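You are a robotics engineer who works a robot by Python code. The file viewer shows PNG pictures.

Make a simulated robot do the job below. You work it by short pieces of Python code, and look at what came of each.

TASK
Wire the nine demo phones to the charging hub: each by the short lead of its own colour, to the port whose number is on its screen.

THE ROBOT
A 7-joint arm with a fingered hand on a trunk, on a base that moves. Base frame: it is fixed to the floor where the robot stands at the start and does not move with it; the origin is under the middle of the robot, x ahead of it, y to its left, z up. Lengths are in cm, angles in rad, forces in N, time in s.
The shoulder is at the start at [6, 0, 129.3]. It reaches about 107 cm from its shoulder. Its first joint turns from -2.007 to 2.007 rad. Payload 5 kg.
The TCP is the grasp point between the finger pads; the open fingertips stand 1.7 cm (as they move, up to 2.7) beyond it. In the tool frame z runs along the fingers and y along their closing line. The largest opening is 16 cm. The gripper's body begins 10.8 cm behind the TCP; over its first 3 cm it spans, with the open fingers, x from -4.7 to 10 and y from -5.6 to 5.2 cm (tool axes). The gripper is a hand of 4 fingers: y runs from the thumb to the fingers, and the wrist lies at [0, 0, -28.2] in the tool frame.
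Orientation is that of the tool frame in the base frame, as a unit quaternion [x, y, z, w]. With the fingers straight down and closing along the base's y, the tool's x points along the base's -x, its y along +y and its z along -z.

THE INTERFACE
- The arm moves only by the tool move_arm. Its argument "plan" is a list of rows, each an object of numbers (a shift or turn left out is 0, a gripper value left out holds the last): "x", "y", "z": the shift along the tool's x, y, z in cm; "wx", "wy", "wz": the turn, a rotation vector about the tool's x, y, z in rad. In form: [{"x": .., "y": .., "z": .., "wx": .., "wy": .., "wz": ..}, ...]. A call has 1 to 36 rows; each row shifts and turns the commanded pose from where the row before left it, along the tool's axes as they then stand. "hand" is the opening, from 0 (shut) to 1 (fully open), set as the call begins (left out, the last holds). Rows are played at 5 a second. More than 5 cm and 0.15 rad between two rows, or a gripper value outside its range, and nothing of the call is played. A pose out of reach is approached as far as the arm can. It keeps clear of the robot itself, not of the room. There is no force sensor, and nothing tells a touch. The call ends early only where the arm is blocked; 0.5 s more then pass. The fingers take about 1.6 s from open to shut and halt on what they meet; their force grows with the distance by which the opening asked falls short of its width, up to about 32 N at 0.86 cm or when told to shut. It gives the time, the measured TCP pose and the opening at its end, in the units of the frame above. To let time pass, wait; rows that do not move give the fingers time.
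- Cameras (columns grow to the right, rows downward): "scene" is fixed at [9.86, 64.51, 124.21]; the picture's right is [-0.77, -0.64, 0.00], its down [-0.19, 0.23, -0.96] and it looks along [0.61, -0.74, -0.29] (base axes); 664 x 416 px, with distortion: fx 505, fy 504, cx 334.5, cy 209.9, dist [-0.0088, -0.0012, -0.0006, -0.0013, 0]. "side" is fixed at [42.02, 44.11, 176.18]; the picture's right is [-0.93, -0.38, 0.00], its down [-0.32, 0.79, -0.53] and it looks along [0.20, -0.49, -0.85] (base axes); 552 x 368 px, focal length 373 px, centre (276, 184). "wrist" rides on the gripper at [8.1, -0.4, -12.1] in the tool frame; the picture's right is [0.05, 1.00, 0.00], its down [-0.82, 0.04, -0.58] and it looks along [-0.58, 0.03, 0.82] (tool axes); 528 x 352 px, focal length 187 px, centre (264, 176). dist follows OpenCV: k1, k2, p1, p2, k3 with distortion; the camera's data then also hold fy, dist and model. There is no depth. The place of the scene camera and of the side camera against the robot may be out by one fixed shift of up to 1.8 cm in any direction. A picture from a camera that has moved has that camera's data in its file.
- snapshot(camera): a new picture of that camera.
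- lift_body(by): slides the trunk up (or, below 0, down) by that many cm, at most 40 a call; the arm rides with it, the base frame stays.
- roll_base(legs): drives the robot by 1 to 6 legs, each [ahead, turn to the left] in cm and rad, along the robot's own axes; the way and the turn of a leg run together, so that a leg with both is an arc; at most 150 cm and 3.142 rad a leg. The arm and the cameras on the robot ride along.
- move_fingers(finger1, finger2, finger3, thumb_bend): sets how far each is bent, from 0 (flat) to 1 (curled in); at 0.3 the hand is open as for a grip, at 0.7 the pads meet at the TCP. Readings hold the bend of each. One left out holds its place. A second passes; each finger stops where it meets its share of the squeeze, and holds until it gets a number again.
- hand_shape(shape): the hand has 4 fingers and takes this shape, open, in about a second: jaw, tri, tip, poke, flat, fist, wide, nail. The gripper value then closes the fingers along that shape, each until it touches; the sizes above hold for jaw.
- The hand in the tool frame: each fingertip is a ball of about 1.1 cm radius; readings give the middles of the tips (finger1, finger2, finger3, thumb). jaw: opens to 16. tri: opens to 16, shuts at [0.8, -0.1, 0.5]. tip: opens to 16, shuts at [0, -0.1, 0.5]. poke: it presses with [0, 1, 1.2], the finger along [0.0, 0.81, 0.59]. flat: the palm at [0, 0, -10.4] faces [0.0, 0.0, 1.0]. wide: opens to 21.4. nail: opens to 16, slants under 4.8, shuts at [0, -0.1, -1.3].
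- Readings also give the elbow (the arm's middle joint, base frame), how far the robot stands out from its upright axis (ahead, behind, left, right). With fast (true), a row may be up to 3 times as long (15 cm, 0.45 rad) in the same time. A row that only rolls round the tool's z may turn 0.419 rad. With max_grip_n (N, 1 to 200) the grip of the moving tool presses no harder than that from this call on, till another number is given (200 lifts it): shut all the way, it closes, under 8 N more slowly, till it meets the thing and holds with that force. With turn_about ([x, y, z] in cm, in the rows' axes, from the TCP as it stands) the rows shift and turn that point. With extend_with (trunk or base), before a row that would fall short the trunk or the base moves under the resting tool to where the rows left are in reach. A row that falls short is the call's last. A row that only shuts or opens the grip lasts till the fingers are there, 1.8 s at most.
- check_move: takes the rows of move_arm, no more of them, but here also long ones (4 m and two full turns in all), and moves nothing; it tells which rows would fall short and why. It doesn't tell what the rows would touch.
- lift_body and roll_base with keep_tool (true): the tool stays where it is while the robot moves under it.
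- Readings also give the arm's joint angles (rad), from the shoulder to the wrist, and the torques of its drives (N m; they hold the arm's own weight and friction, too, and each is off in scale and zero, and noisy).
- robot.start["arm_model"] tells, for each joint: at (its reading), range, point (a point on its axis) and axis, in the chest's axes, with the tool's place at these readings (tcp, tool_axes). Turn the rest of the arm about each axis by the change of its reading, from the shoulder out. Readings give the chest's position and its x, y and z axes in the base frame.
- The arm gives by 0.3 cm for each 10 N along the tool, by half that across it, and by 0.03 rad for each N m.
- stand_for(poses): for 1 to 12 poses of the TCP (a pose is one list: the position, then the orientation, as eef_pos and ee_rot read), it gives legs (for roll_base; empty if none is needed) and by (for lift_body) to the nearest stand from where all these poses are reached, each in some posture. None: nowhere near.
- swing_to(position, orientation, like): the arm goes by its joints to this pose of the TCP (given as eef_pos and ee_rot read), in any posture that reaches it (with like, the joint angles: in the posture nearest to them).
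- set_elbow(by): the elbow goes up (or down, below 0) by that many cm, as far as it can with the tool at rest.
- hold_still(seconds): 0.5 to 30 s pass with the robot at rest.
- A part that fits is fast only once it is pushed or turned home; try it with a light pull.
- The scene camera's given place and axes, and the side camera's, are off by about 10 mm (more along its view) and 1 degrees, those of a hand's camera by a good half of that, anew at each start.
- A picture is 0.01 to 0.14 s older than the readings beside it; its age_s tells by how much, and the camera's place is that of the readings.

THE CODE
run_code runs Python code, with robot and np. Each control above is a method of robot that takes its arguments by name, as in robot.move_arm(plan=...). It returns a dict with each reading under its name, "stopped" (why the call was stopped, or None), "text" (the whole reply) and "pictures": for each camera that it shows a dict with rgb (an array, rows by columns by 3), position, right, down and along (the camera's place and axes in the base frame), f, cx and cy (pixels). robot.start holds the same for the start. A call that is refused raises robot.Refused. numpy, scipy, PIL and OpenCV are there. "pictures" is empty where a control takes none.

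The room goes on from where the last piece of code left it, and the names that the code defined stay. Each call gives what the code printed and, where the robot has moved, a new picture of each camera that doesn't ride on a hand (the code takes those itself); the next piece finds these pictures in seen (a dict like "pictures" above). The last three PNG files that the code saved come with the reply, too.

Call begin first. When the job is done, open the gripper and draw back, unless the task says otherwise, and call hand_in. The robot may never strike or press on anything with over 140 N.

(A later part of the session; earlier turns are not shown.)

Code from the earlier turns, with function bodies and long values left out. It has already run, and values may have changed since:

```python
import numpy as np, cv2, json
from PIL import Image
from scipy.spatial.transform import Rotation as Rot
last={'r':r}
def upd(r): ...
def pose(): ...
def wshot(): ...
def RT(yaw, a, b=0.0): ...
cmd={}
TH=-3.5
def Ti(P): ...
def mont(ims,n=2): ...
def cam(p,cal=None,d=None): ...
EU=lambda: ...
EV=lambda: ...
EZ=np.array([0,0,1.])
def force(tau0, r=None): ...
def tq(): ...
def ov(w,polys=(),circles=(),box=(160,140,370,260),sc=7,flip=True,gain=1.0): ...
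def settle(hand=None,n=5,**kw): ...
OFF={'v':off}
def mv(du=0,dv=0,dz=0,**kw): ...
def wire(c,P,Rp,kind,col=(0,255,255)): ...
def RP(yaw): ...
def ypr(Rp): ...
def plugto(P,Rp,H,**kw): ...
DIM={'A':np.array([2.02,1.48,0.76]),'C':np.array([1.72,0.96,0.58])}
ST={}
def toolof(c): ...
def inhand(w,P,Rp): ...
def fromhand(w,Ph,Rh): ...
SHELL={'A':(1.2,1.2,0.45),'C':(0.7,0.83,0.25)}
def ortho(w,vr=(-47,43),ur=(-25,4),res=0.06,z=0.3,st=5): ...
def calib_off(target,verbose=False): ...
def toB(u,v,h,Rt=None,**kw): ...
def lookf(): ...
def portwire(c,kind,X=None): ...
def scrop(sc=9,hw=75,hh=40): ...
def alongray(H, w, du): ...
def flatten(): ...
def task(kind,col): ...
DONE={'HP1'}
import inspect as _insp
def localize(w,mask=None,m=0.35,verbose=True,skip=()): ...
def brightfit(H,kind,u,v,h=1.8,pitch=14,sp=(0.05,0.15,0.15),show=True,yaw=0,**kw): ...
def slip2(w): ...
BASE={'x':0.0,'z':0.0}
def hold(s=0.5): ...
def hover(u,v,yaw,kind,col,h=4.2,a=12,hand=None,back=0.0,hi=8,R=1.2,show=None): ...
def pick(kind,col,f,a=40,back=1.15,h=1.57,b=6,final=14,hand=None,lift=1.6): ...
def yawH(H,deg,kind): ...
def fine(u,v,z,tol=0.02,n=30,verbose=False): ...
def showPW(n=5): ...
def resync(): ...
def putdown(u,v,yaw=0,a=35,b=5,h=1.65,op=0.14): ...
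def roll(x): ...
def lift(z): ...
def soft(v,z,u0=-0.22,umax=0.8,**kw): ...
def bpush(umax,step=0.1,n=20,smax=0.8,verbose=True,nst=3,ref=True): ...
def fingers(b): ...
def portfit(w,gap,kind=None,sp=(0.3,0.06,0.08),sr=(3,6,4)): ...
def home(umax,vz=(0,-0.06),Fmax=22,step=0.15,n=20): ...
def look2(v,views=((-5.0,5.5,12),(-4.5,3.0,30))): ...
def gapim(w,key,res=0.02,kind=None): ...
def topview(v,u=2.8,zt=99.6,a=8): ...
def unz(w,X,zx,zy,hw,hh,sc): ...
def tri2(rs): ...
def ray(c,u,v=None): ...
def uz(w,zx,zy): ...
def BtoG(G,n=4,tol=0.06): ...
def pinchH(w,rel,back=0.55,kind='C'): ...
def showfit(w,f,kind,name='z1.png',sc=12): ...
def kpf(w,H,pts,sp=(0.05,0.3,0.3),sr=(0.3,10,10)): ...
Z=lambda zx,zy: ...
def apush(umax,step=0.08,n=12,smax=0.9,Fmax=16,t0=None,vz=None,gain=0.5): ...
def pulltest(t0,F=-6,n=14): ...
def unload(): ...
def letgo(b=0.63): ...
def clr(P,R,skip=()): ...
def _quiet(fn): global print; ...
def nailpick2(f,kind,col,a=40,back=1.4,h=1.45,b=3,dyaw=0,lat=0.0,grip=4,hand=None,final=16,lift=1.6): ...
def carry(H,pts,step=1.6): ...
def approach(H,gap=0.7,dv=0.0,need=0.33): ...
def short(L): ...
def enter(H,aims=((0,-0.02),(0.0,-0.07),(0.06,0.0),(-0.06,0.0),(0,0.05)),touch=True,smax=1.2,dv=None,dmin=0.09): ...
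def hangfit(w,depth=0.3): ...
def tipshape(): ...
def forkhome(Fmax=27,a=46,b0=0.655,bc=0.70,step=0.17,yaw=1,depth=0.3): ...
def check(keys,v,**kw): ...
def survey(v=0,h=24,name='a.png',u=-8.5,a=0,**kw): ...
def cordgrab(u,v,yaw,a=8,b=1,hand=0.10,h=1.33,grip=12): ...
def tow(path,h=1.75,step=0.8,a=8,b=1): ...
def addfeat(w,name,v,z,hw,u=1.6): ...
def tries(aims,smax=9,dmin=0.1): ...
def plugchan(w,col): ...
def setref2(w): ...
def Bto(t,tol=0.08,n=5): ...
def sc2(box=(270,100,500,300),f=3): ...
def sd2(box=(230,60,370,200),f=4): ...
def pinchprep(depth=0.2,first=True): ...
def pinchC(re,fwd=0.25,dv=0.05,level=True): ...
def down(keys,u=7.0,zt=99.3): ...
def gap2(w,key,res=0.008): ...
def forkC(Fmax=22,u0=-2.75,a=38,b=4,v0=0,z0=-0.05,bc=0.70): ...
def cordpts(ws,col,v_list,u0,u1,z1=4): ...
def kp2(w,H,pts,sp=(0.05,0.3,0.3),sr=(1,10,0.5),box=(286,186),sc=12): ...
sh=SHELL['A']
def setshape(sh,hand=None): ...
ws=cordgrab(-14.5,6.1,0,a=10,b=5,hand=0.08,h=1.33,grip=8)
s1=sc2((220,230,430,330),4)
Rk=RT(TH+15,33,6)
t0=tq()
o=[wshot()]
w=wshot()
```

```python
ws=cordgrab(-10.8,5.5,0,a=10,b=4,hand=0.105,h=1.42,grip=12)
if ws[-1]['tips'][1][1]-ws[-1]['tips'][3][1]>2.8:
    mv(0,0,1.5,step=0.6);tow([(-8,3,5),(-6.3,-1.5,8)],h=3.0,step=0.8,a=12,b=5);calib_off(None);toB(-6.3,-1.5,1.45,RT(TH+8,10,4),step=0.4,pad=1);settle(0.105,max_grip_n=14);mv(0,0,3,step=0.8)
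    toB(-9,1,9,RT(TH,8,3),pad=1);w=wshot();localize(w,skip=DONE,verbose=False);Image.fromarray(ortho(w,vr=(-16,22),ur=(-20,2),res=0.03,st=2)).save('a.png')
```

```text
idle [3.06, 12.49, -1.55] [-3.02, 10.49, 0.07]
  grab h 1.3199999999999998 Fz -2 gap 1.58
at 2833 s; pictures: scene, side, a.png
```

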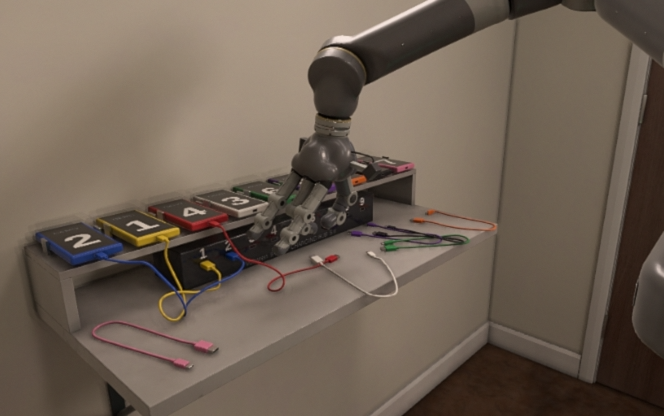

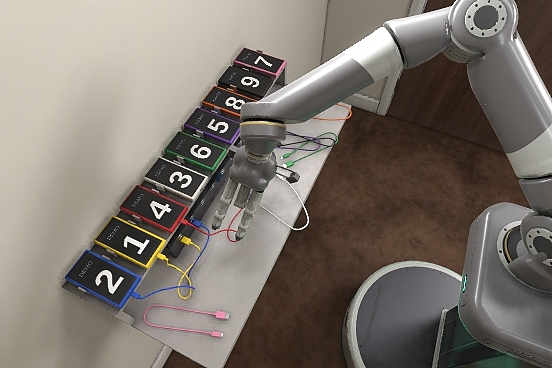

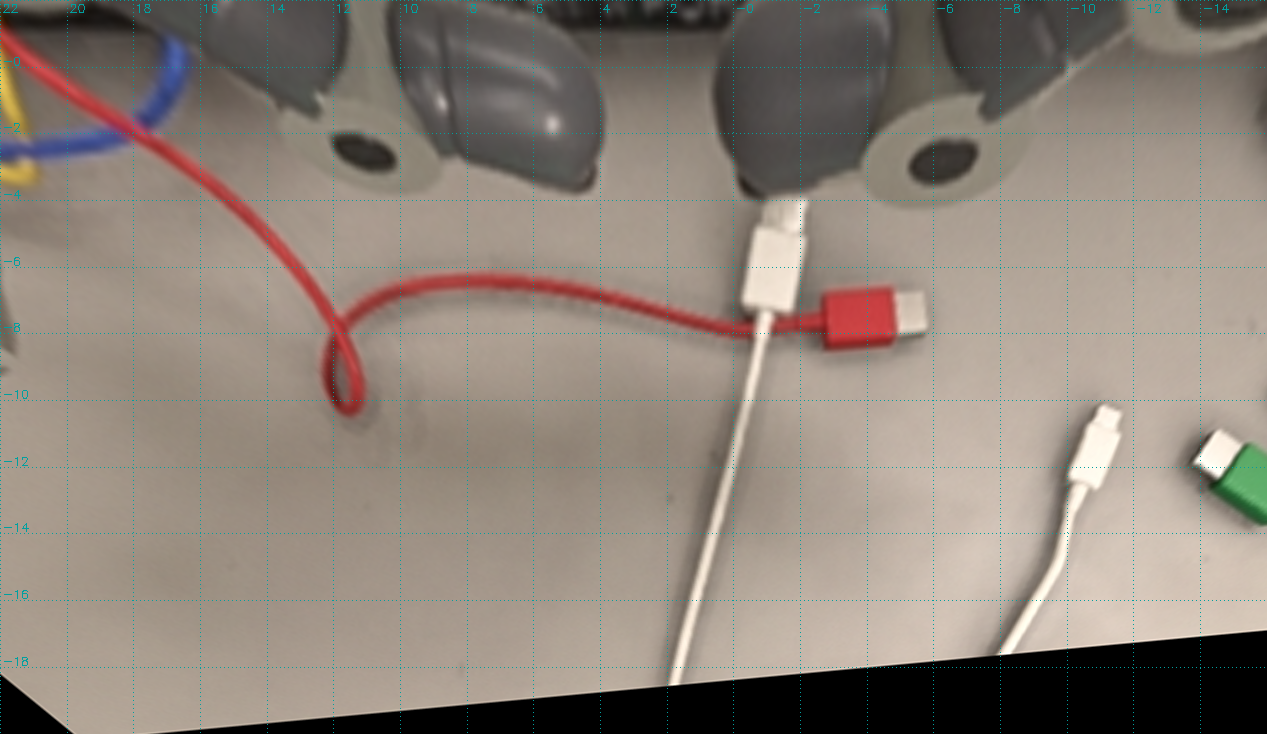

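```python
ws=cordgrab(-5.6,-1.25,-3,a=14,b=8,hand=0.105,h=1.45,grip=12);o=[sc2((250,230,380,310),5)]
for dz in (1.5,3):
    mv(0,0,dz,step=0.6);o.append(sc2((250,215,380,295),5));ws.append(wshot())
Image.fromarray(np.hstack(o)).save('z1.png');Image.fromarray(mont([ov(x,box=(204,130,324,240),sc=3,gain=1.3) for x in ws[1:]],4)).save('a.png')
```

```text
idle [2.98, 12.13, -1.15] [-3.0, 12.5, -1.48]
  grab h 1.3499999999999999 Fz -1 gap 1.68
at 2849 s; pictures: scene, side, z1.png, a.png
```

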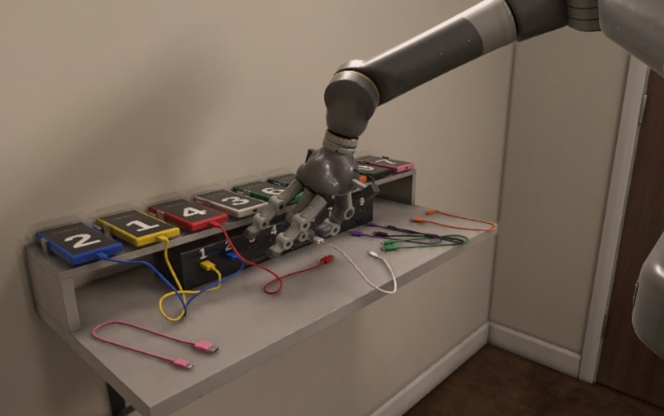

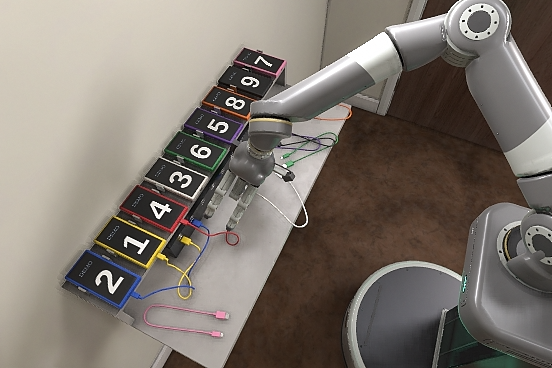

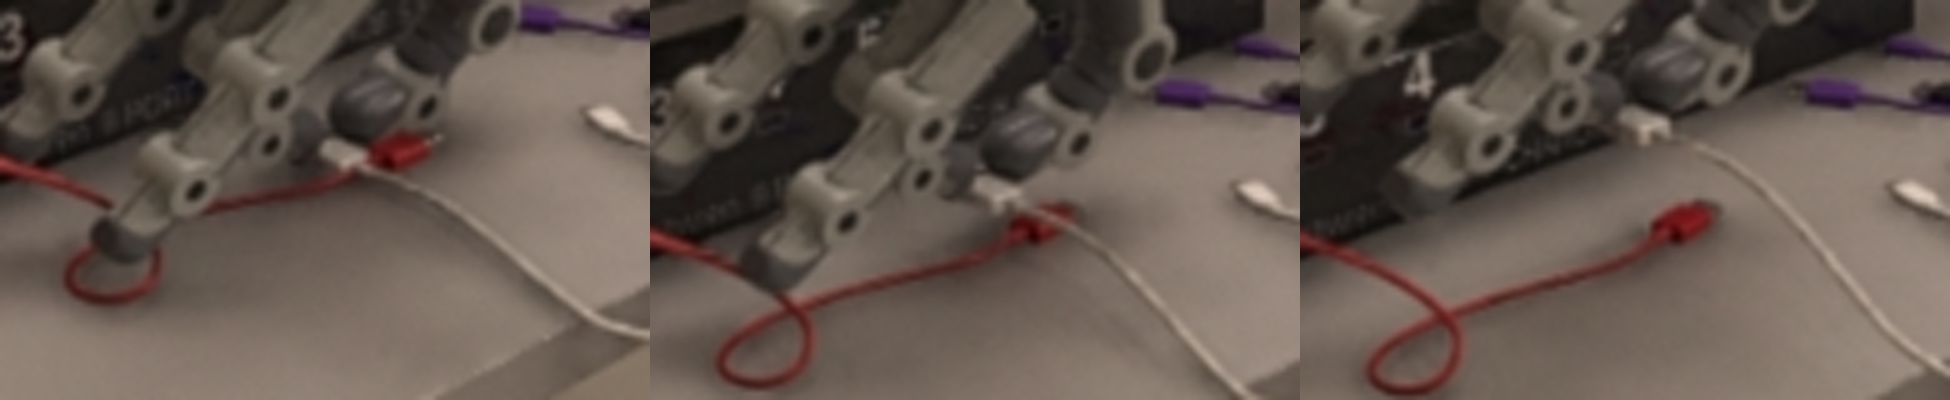

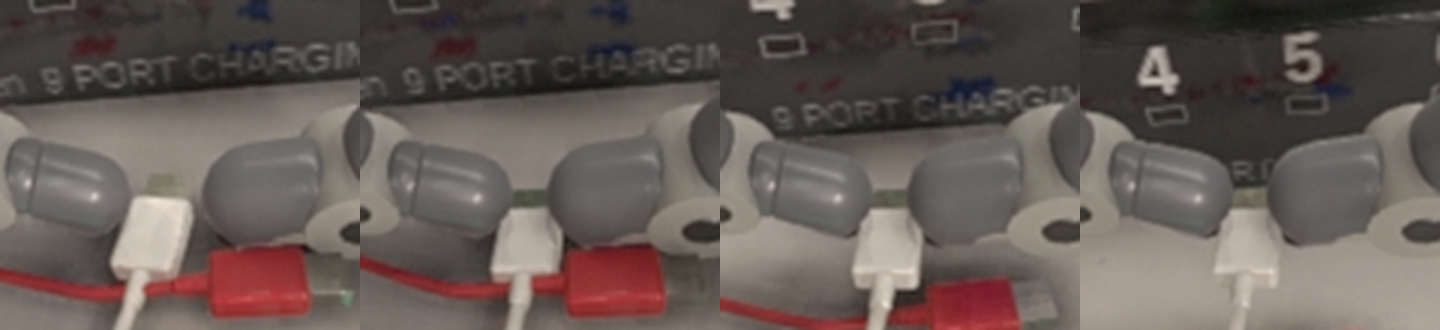

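```python
tow([(-10,1,20),(-12.3,5,42)],h=7,step=1.0,a=14,b=6);toB(-12.3,5,3,RT(TH+42,14,5),step=1,pad=1);calib_off(None);toB(-12.3,5,1.45,step=0.4,pad=1);settle(0.105,max_grip_n=14);mv(0,0,3,step=0.8);flatten()
w,f=hover(-12.8,4.5,40,'A','white',hand=0.1,show=True)
Image.fromarray(ortho(w,vr=(-12,18),ur=(-22,0),res=0.04,st=2)).save('z1.png')
```

```text
idle [3.02, 12.64, -1.57] [-3.03, 12.6, -1.61]
hover [-12.57   4.73  85.47] [33.55 -0.   -0.  ] rms 0.32 n 57 dx [ 0. -0. -0. -0.  0.  0.]
at 2862 s; pictures: scene, side, z2.png, z1.png
```

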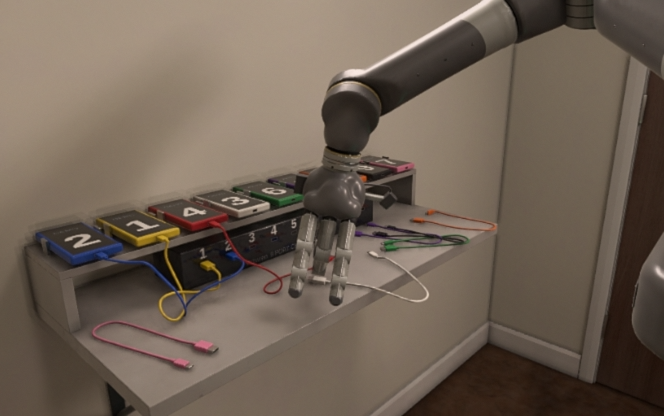

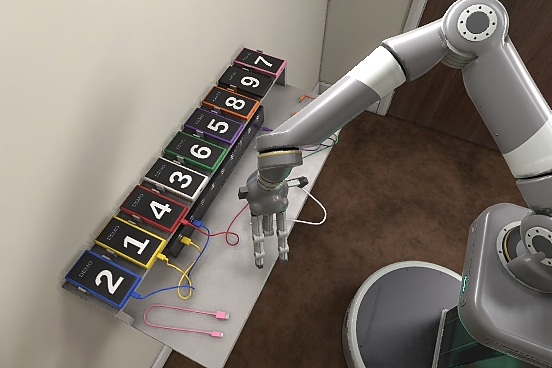

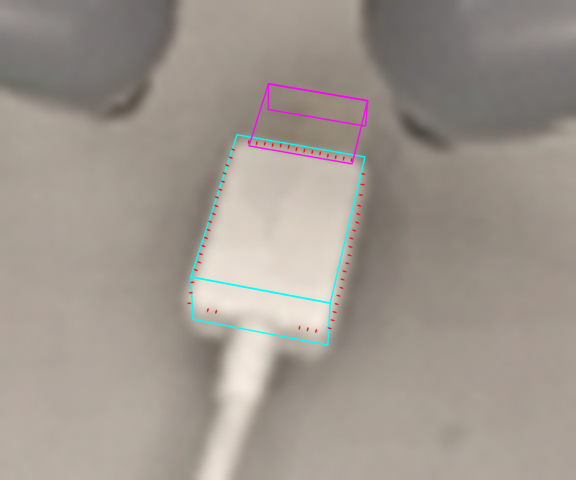

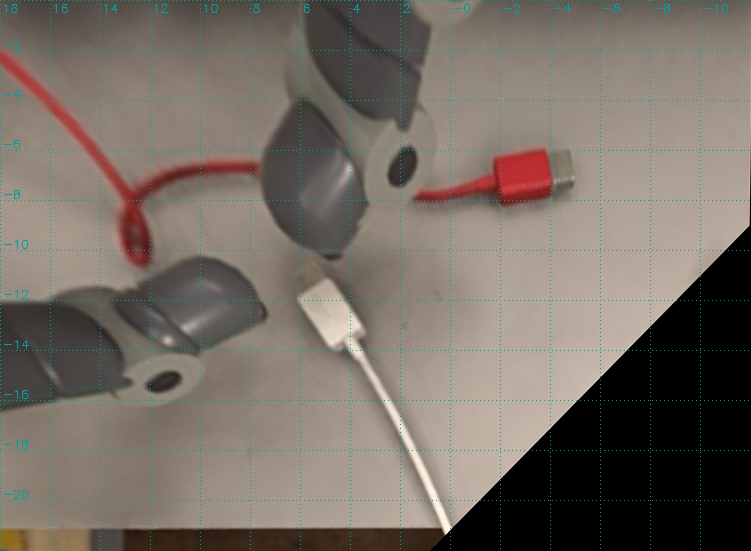

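```python
H=nailpick2(f,'A','white',a=40,back=1.4,h=1.45,b=5,hand=0.1,final=16);H0=H
carry(H,[(-13,2,3.5,15)])
H1=brightfit(H0,'A',-13,0,h=2.4,pitch=12,sp=(0.05,0.2,0.15),sr=(5,4,6));wb=ST['wb'];im1=np.array(Image.open('z1.png'))
carry(H,[(-10,-2,6,0)])
H2=brightfit(H0,'A',-5.5,-3,h=5.5,pitch=0,sp=(0.05,0.2,0.15),sr=(5,4,6));im2=np.array(Image.open('z1.png'))
Image.fromarray(np.vstack([im1,im2])).save('z1.png')
for h_ in (H0,H1,H2): print(h_[0].round(3),np.round(ypr(RT(TH,40)*h_[1]),1),(h_[0]+h_[1].apply([2.01,0,0])).round(3))
```

```text
err [-0.02  0.04 -0.7 ] k 7 Fz -1 n 40 0.49
  err [0.05 0.11 0.08] k 7 Fz -1 n 36 0.55
  err [-0.09 -0.04  0.01] k 7 Fz -0 n 35 0.65
  idle [3.03, 12.7, -1.66] [-2.99, 12.72, -1.72]
  gap 1.44 [ 0.    1.34 -1.12] [ 0.06 -1.7  -1.32]
  edges {'left': (-0.55, 2), 'right': (-0.89, 1), 'botL': (0.26, 2), 'botR': (-0.11, 2), 'rearL': (0.11, 2), 'rearR': (-0.78, 1), 'tip': (0.0, 8)}
 [-12.72  -0.02  87.88] [  1.79 -14.02   0.19] rms 0.48 n 18 dx [-0.   -0.    0.03  1.15  2.49 -0.07]
  edges {'left': (-0.29, 3), 'right': (-0.94, 2), 'botL': (0.59, 2), 'botR': (-0.35, 3), 'rearL': (-0.64, 2), 'rearR': (-0.1, 2), 'tip': (0.01, 8)}
 [-5.36 -2.71 90.81] [ 3.17 -4.25 -1.93] rms 0.56 n 22 dx [-0.01 -0.   -0.06 -0.78  5.    1.13]
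[-0.27 -0.08  0.41] [ 0. -0. -1.] [-1.81 -0.08  1.7 ]
[-0.29 -0.08  0.38] [-0.1 -2.5  0.2] [-1.77 -0.08  1.74]
[-0.23 -0.08  0.45] [ 1.  -5.  -1.7] [-1.65 -0.05  1.87]
at 2883 s; pictures: scene, side, a.png, z1.png
```

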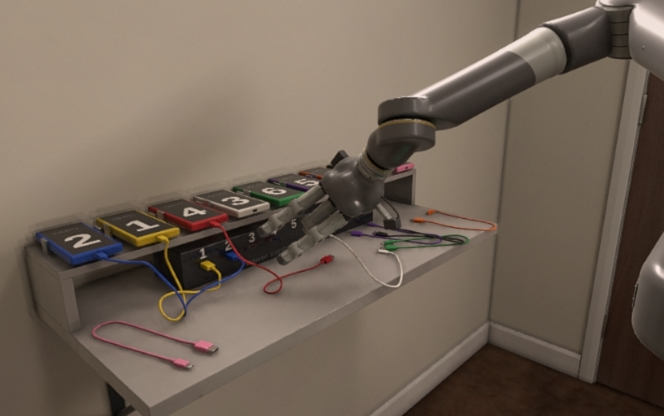

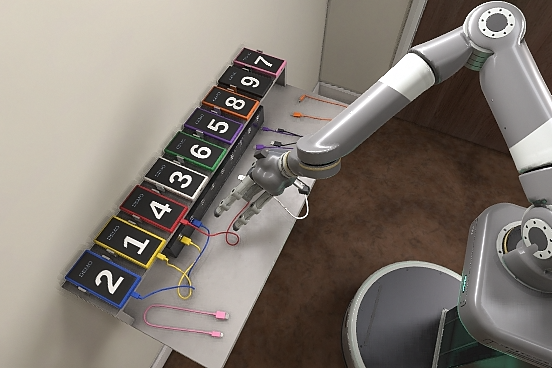

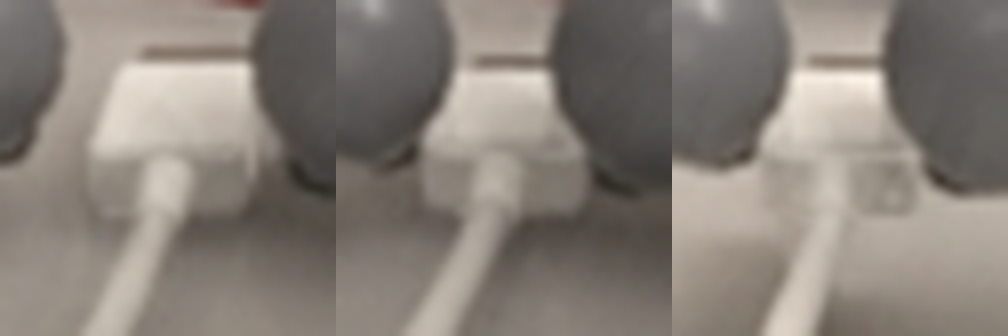

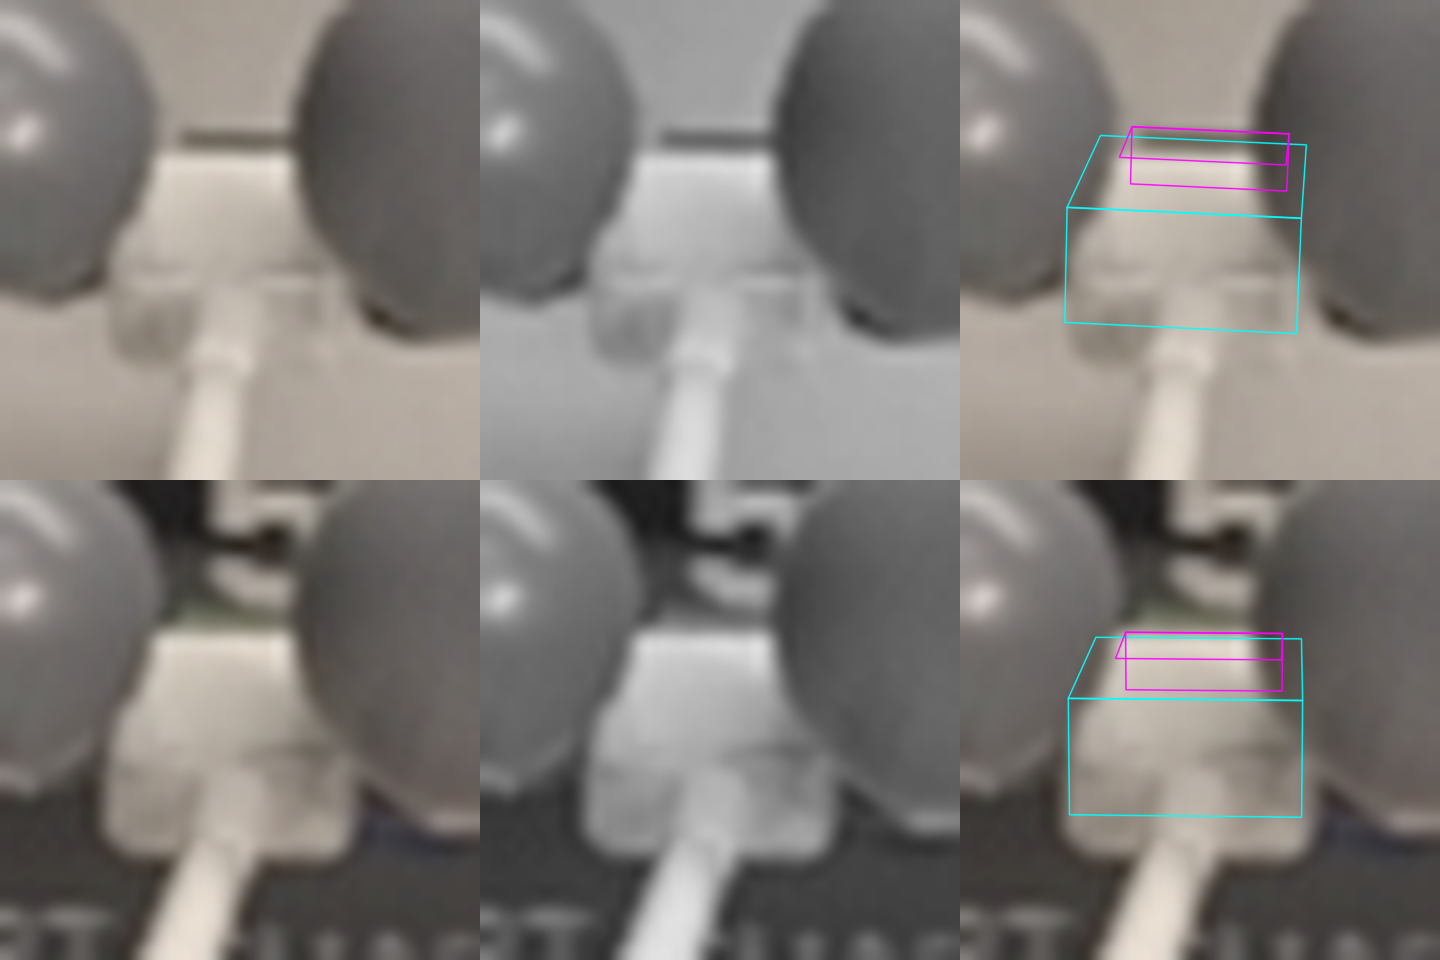

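```python
pts=[((-1.01,0.74,0),(107,None)),((-1.01,-0.74,0),(355,None)),((-1.01,0,-0.38),(None,373)),((1.01+sh[0],0,sh[2]/2),(None,130)),((1.01,0,0.38),(None,150))]
for spx,sr1 in ((0.05,10),(1.0,1.0),(1.0,10)):
    Hk=kp2(ST['wb'],H0,pts,sp=(spx,0.3,0.3),sr=(1,sr1,0.5));print(Hk[0].round(3),np.round(ypr(RT(TH,40)*Hk[1]),1),(Hk[0]+Hk[1].apply([2.01,0,0])).round(3))
w0=ST['ws'][0];Image.fromarray(np.hstack([ov(w0,wire(cam(w0),*fromhand(w0,*H0),'A'),box=(246,146,286,186),sc=12,gain=1.4),ov(w0,wire(cam(w0),f[0],f[1],'A'),box=(246,146,286,186),sc=12,gain=1.4)])).save('a.png')
print(Ti(f[0]),Ti(fromhand(w0,*H0)[0]),inhand(w0,f[0],f[1])[0])
```

```text
kp dx [-0.07 -0.06 -0.14] [-0.  -3.8  0.1] res [-0.63  0.63  0.12  0.17 -0.27]
[-0.13 -0.14  0.47] [ 0.2  3.8 -1.1] [-1.75 -0.14  1.66]
  kp dx [-0.94 -0.12  0.16] [-0.  -1.2  0. ] res [ 0.05 -0.05  0.1  -0.05 -0.07]
[ 0.34 -0.19 -0.32] [ 0.   1.2 -1. ] [-1.23 -0.19  0.94]
  kp dx [-0.86 -0.11  0.13] [-0.  -1.7  0. ] res [-0.01  0.02  0.02  0.04 -0.07]
[ 0.3  -0.19 -0.25] [ 0.   1.7 -1. ] [-1.28 -0.19  1.  ]
[-12.57   4.73  85.47] [-12.62   4.78  85.58] [-0.21 -0.15  0.49]
at 2883 s; pictures: a.png
```

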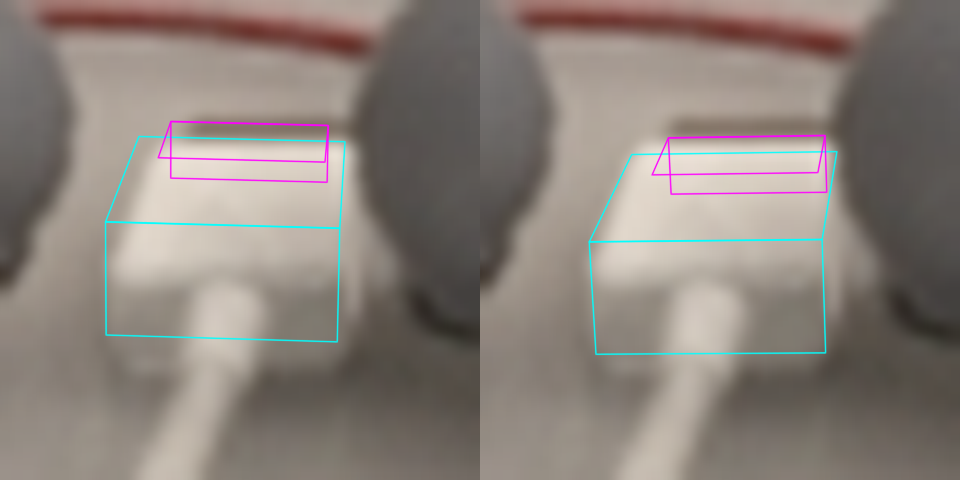

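```python
wd=ST['wb'];H=kp2(wd,H0,pts,sp=(0.1,0.3,0.3),sr=(1,10,0.5));H=(H[0],H[1]*Rot.from_euler('x',-0.5,degrees=True))
exec(_insp.getsource(approach).replace('range(0,8)','range(0,10)'))
def touch(H,dv=-1.6,smax=1.5,u0=-0.45):
    approach(H,dv=dv);fine(u0,dv,0,tol=0.1);why,L=bpush(0.9,smax=smax,nst=2,verbose=False);print('  flat',why,short(L));p,R=toolof(cam(ST['w']));print('  ',{k:v for k,v in clr(p,R).items() if v<0.5});roll(-0.7);return why,L[-1,0]
carry(H,[(-6,2,8,0),(-5.5,6.5,7.5,0)],step=1.2)
why,d0=touch(H)
```

```text
kp dx [-0.22 -0.07 -0.09] [-0.  -3.4  0.1] res [-0.52  0.51  0.1   0.15 -0.23]
  tool b,a,yaw [ 1.5 45.6 -0.5] pitch 9 {'hub/f3': 0.19, 'plug HP2/f2': -0.05, 'plug Pred/f3': -0.01}
  at [-0.77 -1.36  0.12] 8 [ 2.2  9.7 -1.1]
  fine rmmm [-0.46 -1.55 -0.  ]
  flat stall -0.41 -0.33 -0.26 -0.16 -0.14 -0.15 | v,z -1.55 0.01 -> -1.39 0.00 | slip -0.0 -0.0
   {}
at 2895 s; pictures: scene, side
```

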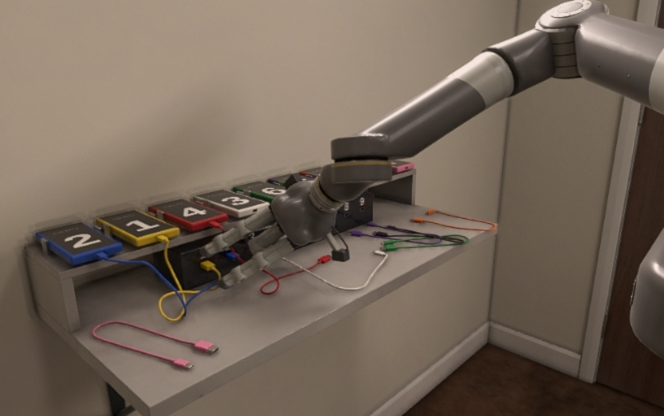

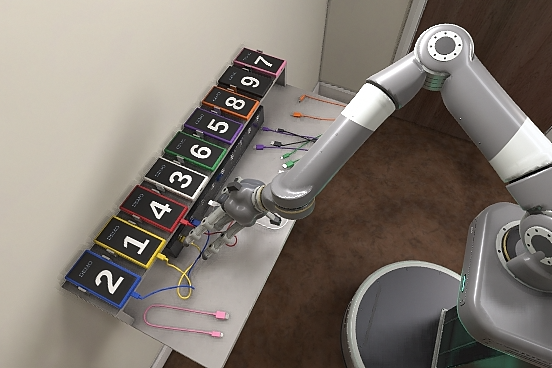

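```python
ST['H']=H=alongray(H,wd,-d0);w,e=lookf();print(e.round(2),np.round(ypr(ST['f'][1]),1),w['d'].round(3),w['ob']);p,R=pose();print((cmd['R'].inv()*R).as_rotvec(degrees=True).round(2),last['r']['fingertips'],last['r']['joint torques'],last['r']['joint angles'])
Image.fromarray(scrop()).save('z1.png');Image.fromarray(ov(w,portwire(cam(w),'A'),box=(100,90,440,280),sc=4,gain=1.6)).save('a.png')
```

```text
[-0.63 -1.41 -0.04] [ 3.4 10.2 -0.9] [ 0.07 -0.02 -0.    0.    0.    0.  ] ['H3', 'Pwhite', 'HP5', 'H6', 'HP6', 'Ppurple', 'H7', 'HP7']
[-1.68 -1.25 -2.96] [[3.01, 12.73, -1.68], [-0.02, 1.27, -1.05], [-2.99, 12.72, -1.72], [0.06, -1.7, -1.32]] [1.13, -24.63, 12.23, -2.27, -0.98, -0.32, -0.09] [0.773, 1.293, 1.187, 1.984, -2.698, 1.103, -0.218]
at 2896 s; pictures: z1.png, a.png
```

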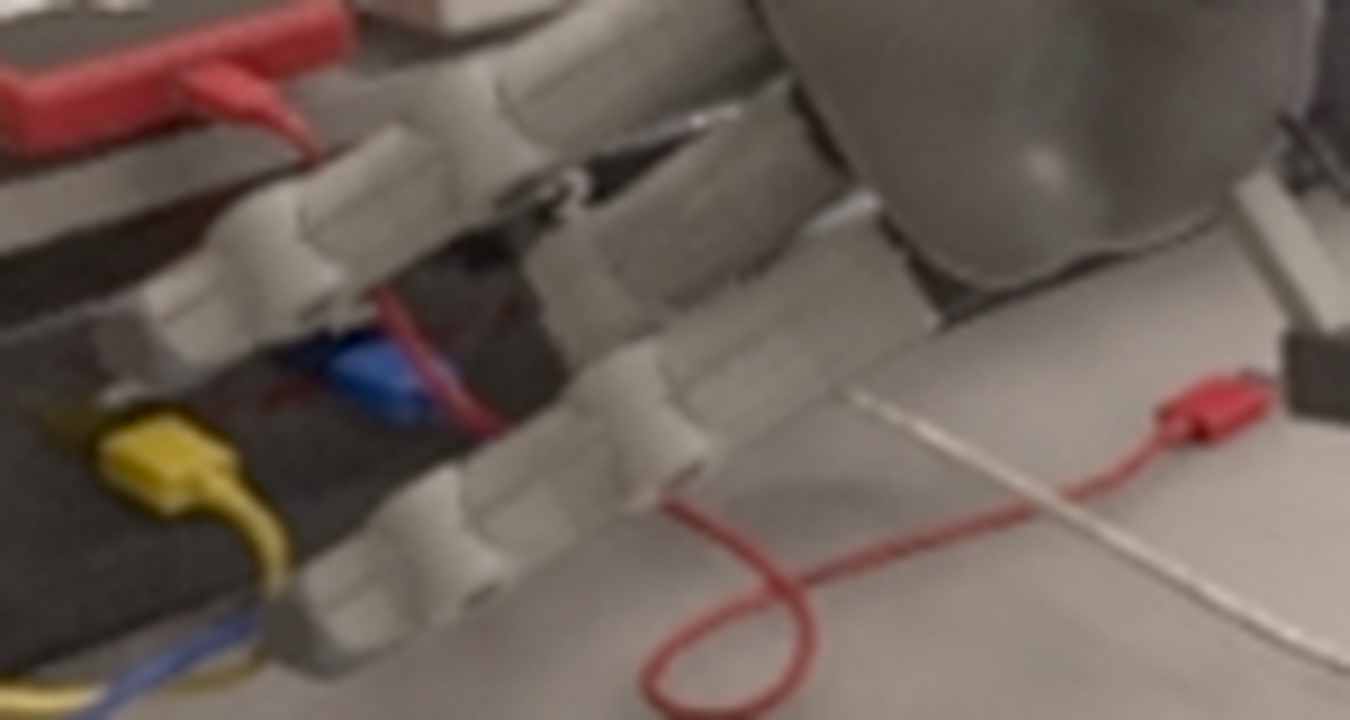

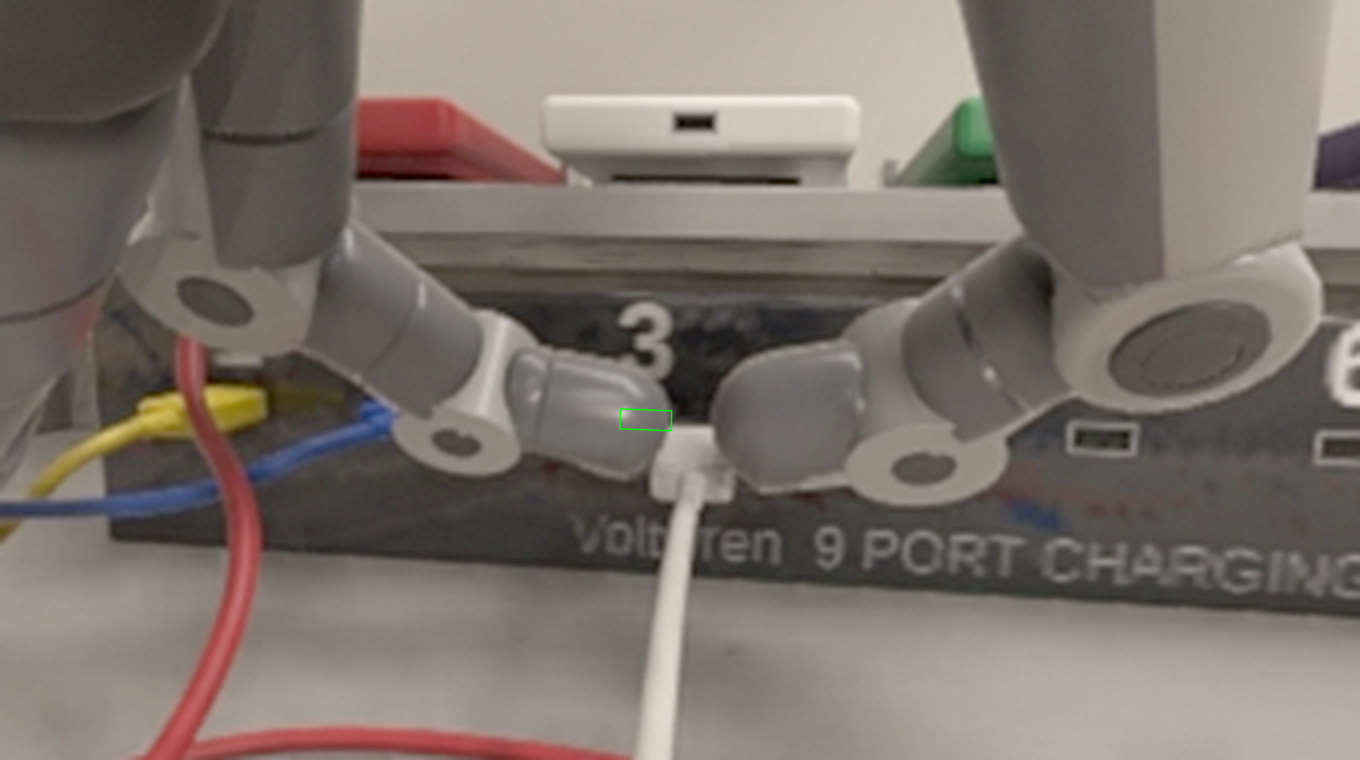

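```python
def roll(x):
    r=upd(robot.roll_base(legs=[[float(x),0]]));BASE['x']+=x;cmd['P'],cmd['R']=pose();OFF['v']=np.zeros(3);return r
def lift(z):
    r=upd(robot.lift_body(by=float(z)));BASE['z']+=z;cmd['P'],cmd['R']=pose();OFF['v']=np.zeros(3);return r
def square(pu,at=(-0.7,0,0)):
    H=ST['H'];k=ST['kind'];Lt=DIM[k][0]/2+SHELL[k][0];Rq=RP(0)*Rot.from_euler('y',-pu,degrees=True)
    calib_off(None);plugto(ST['port']+at[0]*EU()+at[1]*EV()+at[2]*EZ-Rq.apply([Lt,0,0]),Rq,H,step=0.6,pad=1,check=False);w,e=lookf();p,R=toolof(cam(w));print('  sq',e.round(2),np.round(ypr(ST['f'][1]),1),{k:v for k,v in clr(p+(0.35-e[0])*EU(),R).items() if v<0.6})
cmd['P'],cmd['R']=pose();OFF['v']=np.zeros(3);square(7)
```

```text
sq [-0.77  0.01 -0.12] [-0.   6.8  0. ] {'hub/f3': 0.17, 'plug HP2/f2': 0.02, 'plug Pred/f3': -0.12}
at 2897 s; pictures: scene, side
```

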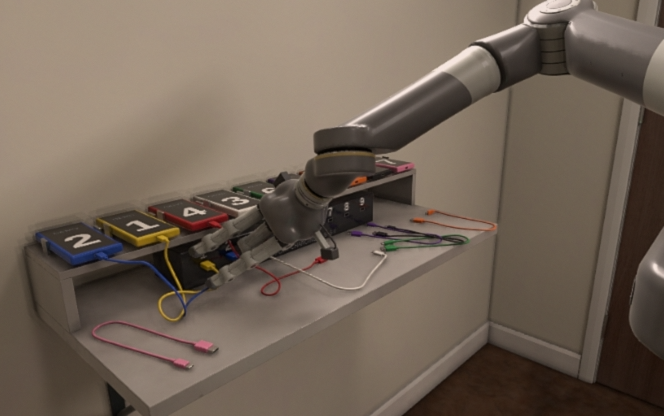

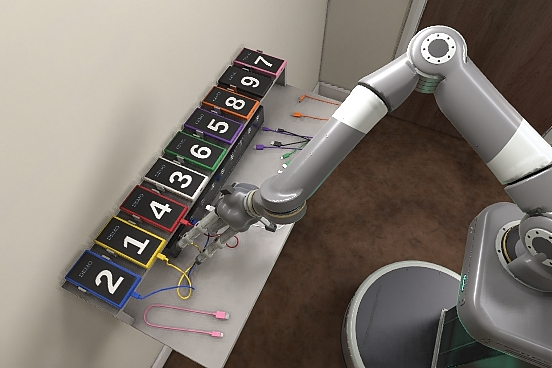

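```python
def square(pu,at=(-0.7,0,0),yaw=0):
    H=ST['H'];k=ST['kind'];Lt=DIM[k][0]/2+SHELL[k][0];Rq=RP(yaw)*Rot.from_euler('y',-pu,degrees=True)
    calib_off(None);plugto(ST['port']+at[0]*EU()+at[1]*EV()+at[2]*EZ-Rq.apply([Lt,0,0]),Rq,H,step=0.6,pad=1,check=False);w,e=lookf();p,R=toolof(cam(w));print('  sq',e.round(2),np.round(ypr(ST['f'][1]),1),{k:v for k,v in clr(p+(0.35-e[0])*EU(),R).items() if v<0.6})
square(7.5,yaw=1.5)
print(tries([(0,-0.02),(0,-0.08),(0.07,0),(-0.07,0)],smax=1.5,dmin=0.1),ST['e'].round(2),np.round(ypr(ST['f'][1]),1))
```

```text
sq [-0.64  0.02  0.  ] [1.4 7.6 0.1] {'hub/f3': 0.53, 'plug HP2/f2': 0.15, 'plug Pred/f3': 0.13}
  fine rmm [-0.29 -0.01  0.  ]
  port stall -0.19 -0.09 -0.01 -0.03 0.01 0.05 0.09 0.07 0.10 0.10 | v,z -0.01 0.01 -> 0.07 0.02 | slip -0.2 -0.1
  fine rmmmmrmmlll [-0.35  0.   -0.06]
  port stall -0.24 -0.20 -0.10 -0.03 0.00 0.08 0.07 0.06 0.07 | v,z 0.02 -0.08 -> 0.06 -0.09 | slip 0.8 -0.2
  fine rmm [-0.32  0.03 -0.  ]
  port stall -0.18 -0.15 -0.08 -0.03 0.02 0.08 0.07 0.10 0.09 | v,z 0.03 -0.02 -> 0.04 0.02 | slip -0.7 -0.1
  fine mr [-0.37 -0.06  0.02]
  port stall -0.21 -0.13 -0.03 -0.02 0.02 0.07 0.09 0.10 0.09 | v,z -0.05 -0.03 -> 0.01 0.01 | slip -0.0 0.1
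no [0.09 0.01 0.01] [ 2.1  7.9 -0.1]
at 2943 s; pictures: scene, side, a.png
```

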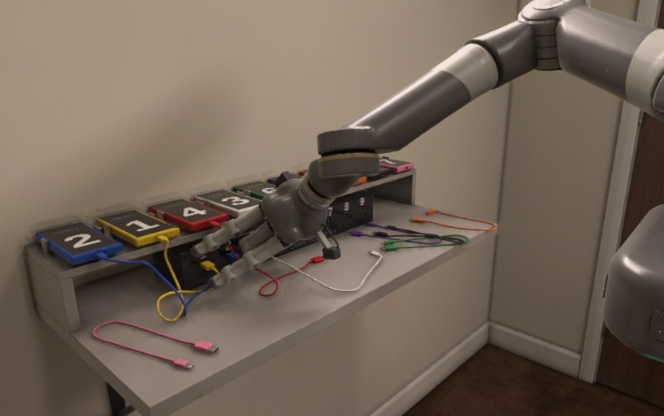

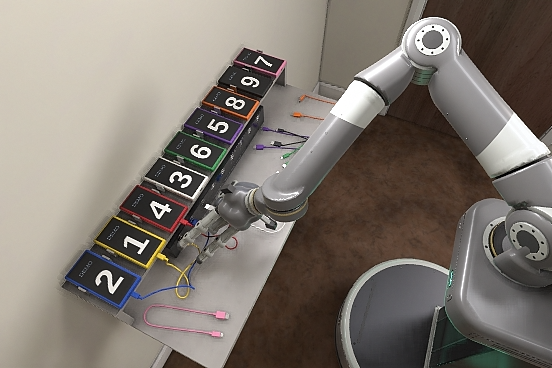

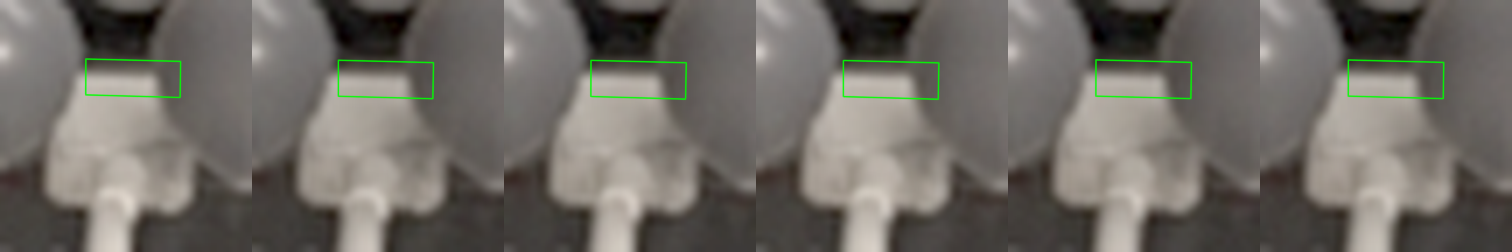

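```python
print(tries([(0,-0.04)],smax=1.5,dmin=0.04))
def level(n=3,dz=0.11):
    w,e=lookf();setref2(w);o=[w];t0=tq()
    for i in range(n):
        mv(0.04,np.clip(-0.5*e[1],-0.04,0.04),dz,check=False);w,e=lookf();o.append(w);print('  ',e.round(2),slip2(w).round(1),force(t0).round(1))
    why,L=bpush(0.6,smax=2.5,nst=3);o.append(ST['w'])
    Image.fromarray(mont([ov(x,portwire(cam(x),ST['kind']),box=(248,146,284,186),sc=8,gain=1.7) for x in o],len(o))).save('a.png')
level()
```

```text
fine r [-0.28 -0.02 -0.02]
  port stall -0.23 -0.15 -0.06 0.02 0.04 0.08 0.09 0.10 0.10 | v,z -0.01 -0.01 -> 0.03 0.02 | slip -0.1 0.1
in
   [0.08 0.02 0.01] [-0.2  0.  -0. ] [-0.8 -0.1  1. ]
   [ 0.09 -0.03  0.13] [-1.   0.1 -0. ] [1.8 0.1 1.2]
   [ 0.13 -0.02  0.23] [-1.7  0.2 -0. ] [2.4 0.4 0.7]
   stall [0.19 -0.02 0.34|-0.7 -0.1] [0.20 -0.01 0.35|-0.8 -0.1] [0.18 -0.00 0.33|-0.7 -0.0] [0.21 -0.00 0.31|-0.6 -0.1]
at 2954 s; pictures: scene, side, a.png
```

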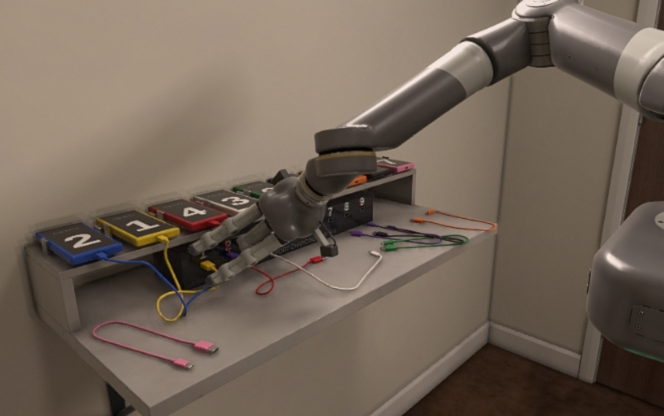

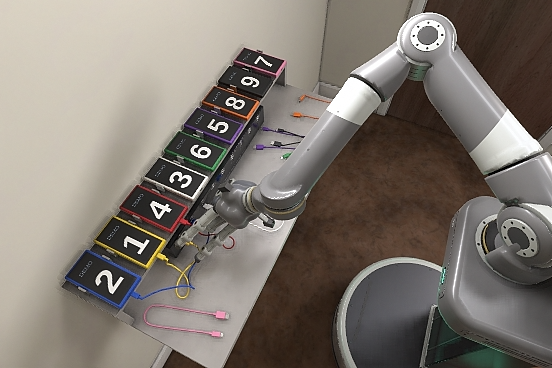

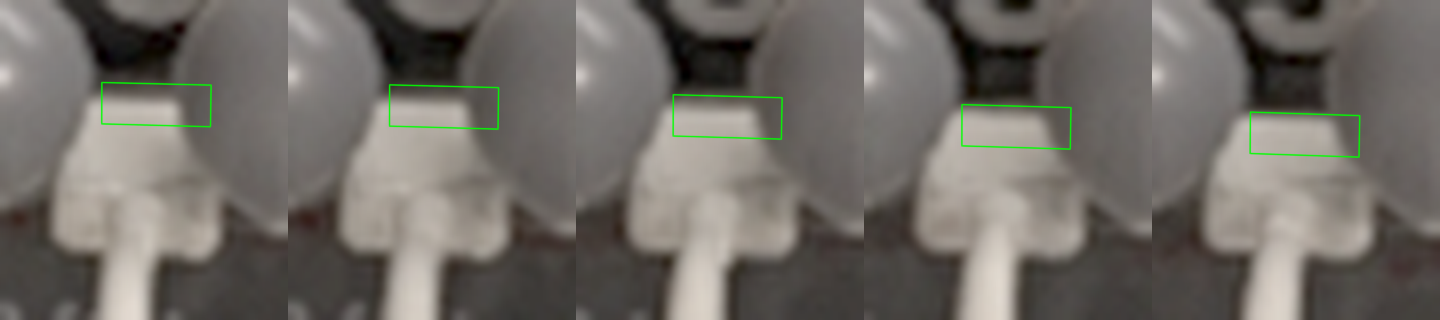

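```python
unload();lookf();setref2(ST['w']);why,L=apush(0.45,n=8,Fmax=7,smax=1.0,vz=(0,0.42));showPW(6)
```

```text
force [0.18 -0.01 0.30|-0.0 0.0|0 0 3] [0.15 0.01 0.33|-0.1 -0.0|2 -2 3] [0.20 0.01 0.46|-1.1 0.1|1 -1 3] [0.20 0.00 0.47|-1.1 0.1|2 -1 1] [0.22 -0.01 0.42|-1.0 0.0|5 -1 1] [0.28 -0.01 0.42|-1.0 0.1|8 1 -1]
at 2957 s; pictures: scene, side, a.png
```

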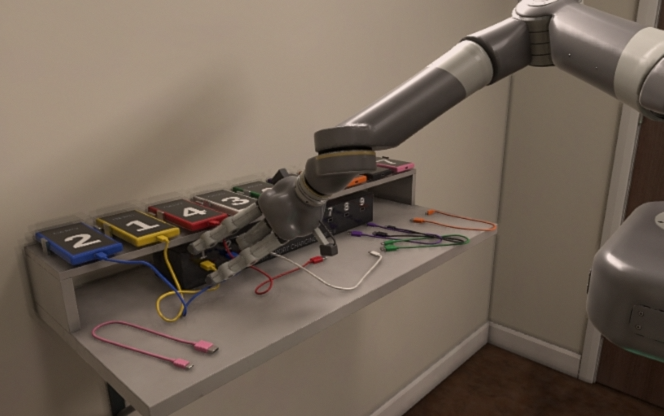

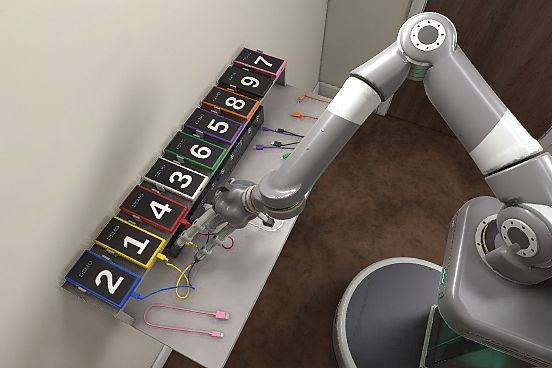

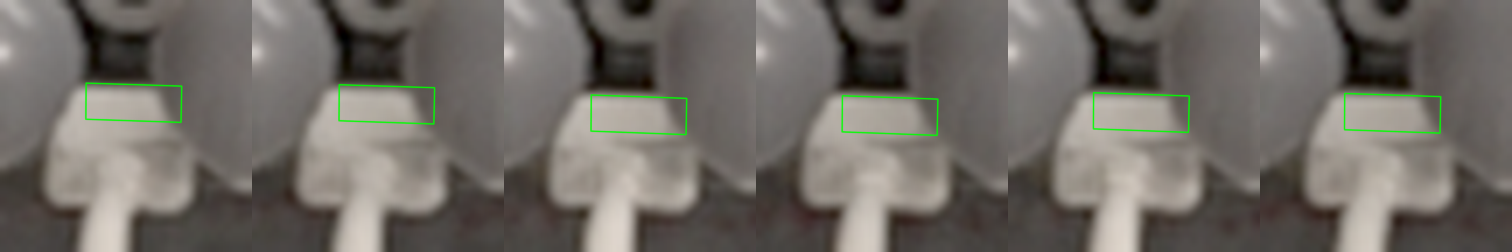

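```python
t0=ST['t0'];setref2(ST['w']);why,L=apush(0.45,n=6,Fmax=11,smax=0.8,vz=(0,0.42),t0=t0);showPW(6);p,R=toolof(cam(ST['w']));print({k:v for k,v in clr(p,R).items() if v<0.6})
```

```text
far [0.35 0.01 0.41|-0.0 0.0|7 -1 0] [0.40 0.00 0.41|-0.0 0.1|8 0 0] [0.40 0.00 0.41|-0.0 0.1|8 -0 1] [0.63 0.00 0.43|-0.7 -0.4|8 0 0]
{'plug HP2/f2': 0.44, 'plug Pred/f3': 0.06}
at 2959 s; pictures: scene, side, a.png
```

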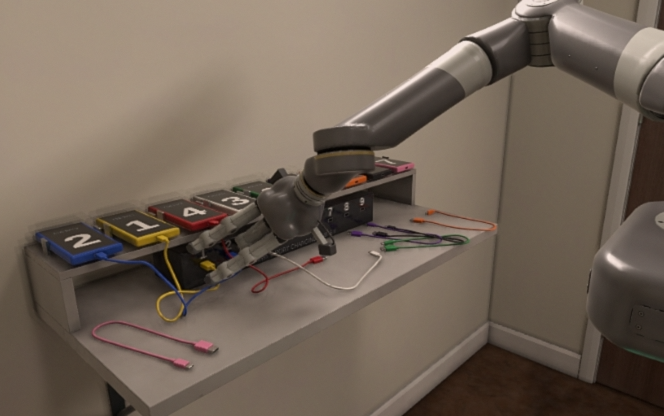

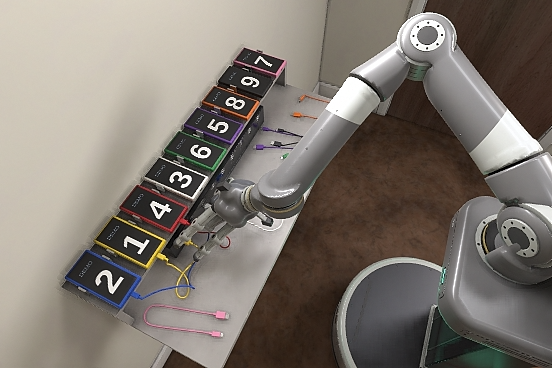

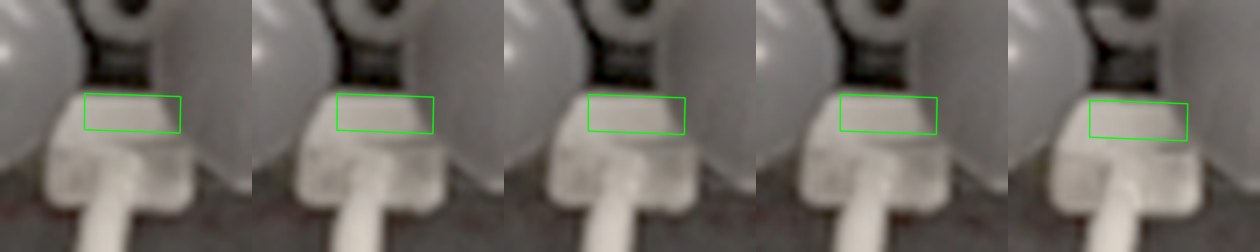

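```python
unload();r=settle(0.10);mv(-0.8,0,0.7,check=False,step=0.5);mv(-2.5,0,0.6,step=1.0);roll(-BASE['x'])
why,L=forkhome(a=48,depth=0.55)
w,P,Rq=ST['whang'];showfit(w,(P,Rq),'A',sc=10)
```

```text
hang yaw 4 pitch 1 rear [-2.5  -0.21 -0.05] score 0.318
   force [-3.80 0.10 -0.06|1 -1 1|2.46] [-3.70 0.14 -0.09|2 -0 1|2.36] [-3.74 0.00 -0.02|6 -2 1|2.27] [-3.59 0.06 -0.05|11 0 -2|2.30] [-3.54 0.13 -0.05|12 -1 0|2.37] [-3.24 -0.15 -0.04|12 -2 1|2.39] [-3.12 0.09 -0.01|7 1 2|2.43] [-3.14 0.11 -0.06|13 -1 -0|2.33] [-3.04 0.02 -0.04|14 -2 3|2.48] [-3.05 -0.03 -0.06|20 3 1|2.47] [-2.85 0.21 -0.06|24 3 1|2.69] [-2.92 0.08 -0.08|22 2 4|2.54] [-2.91 0.08 -0.06|32 4 0|2.54]
at 2992 s; pictures: scene, side, a.png, z1.png
```

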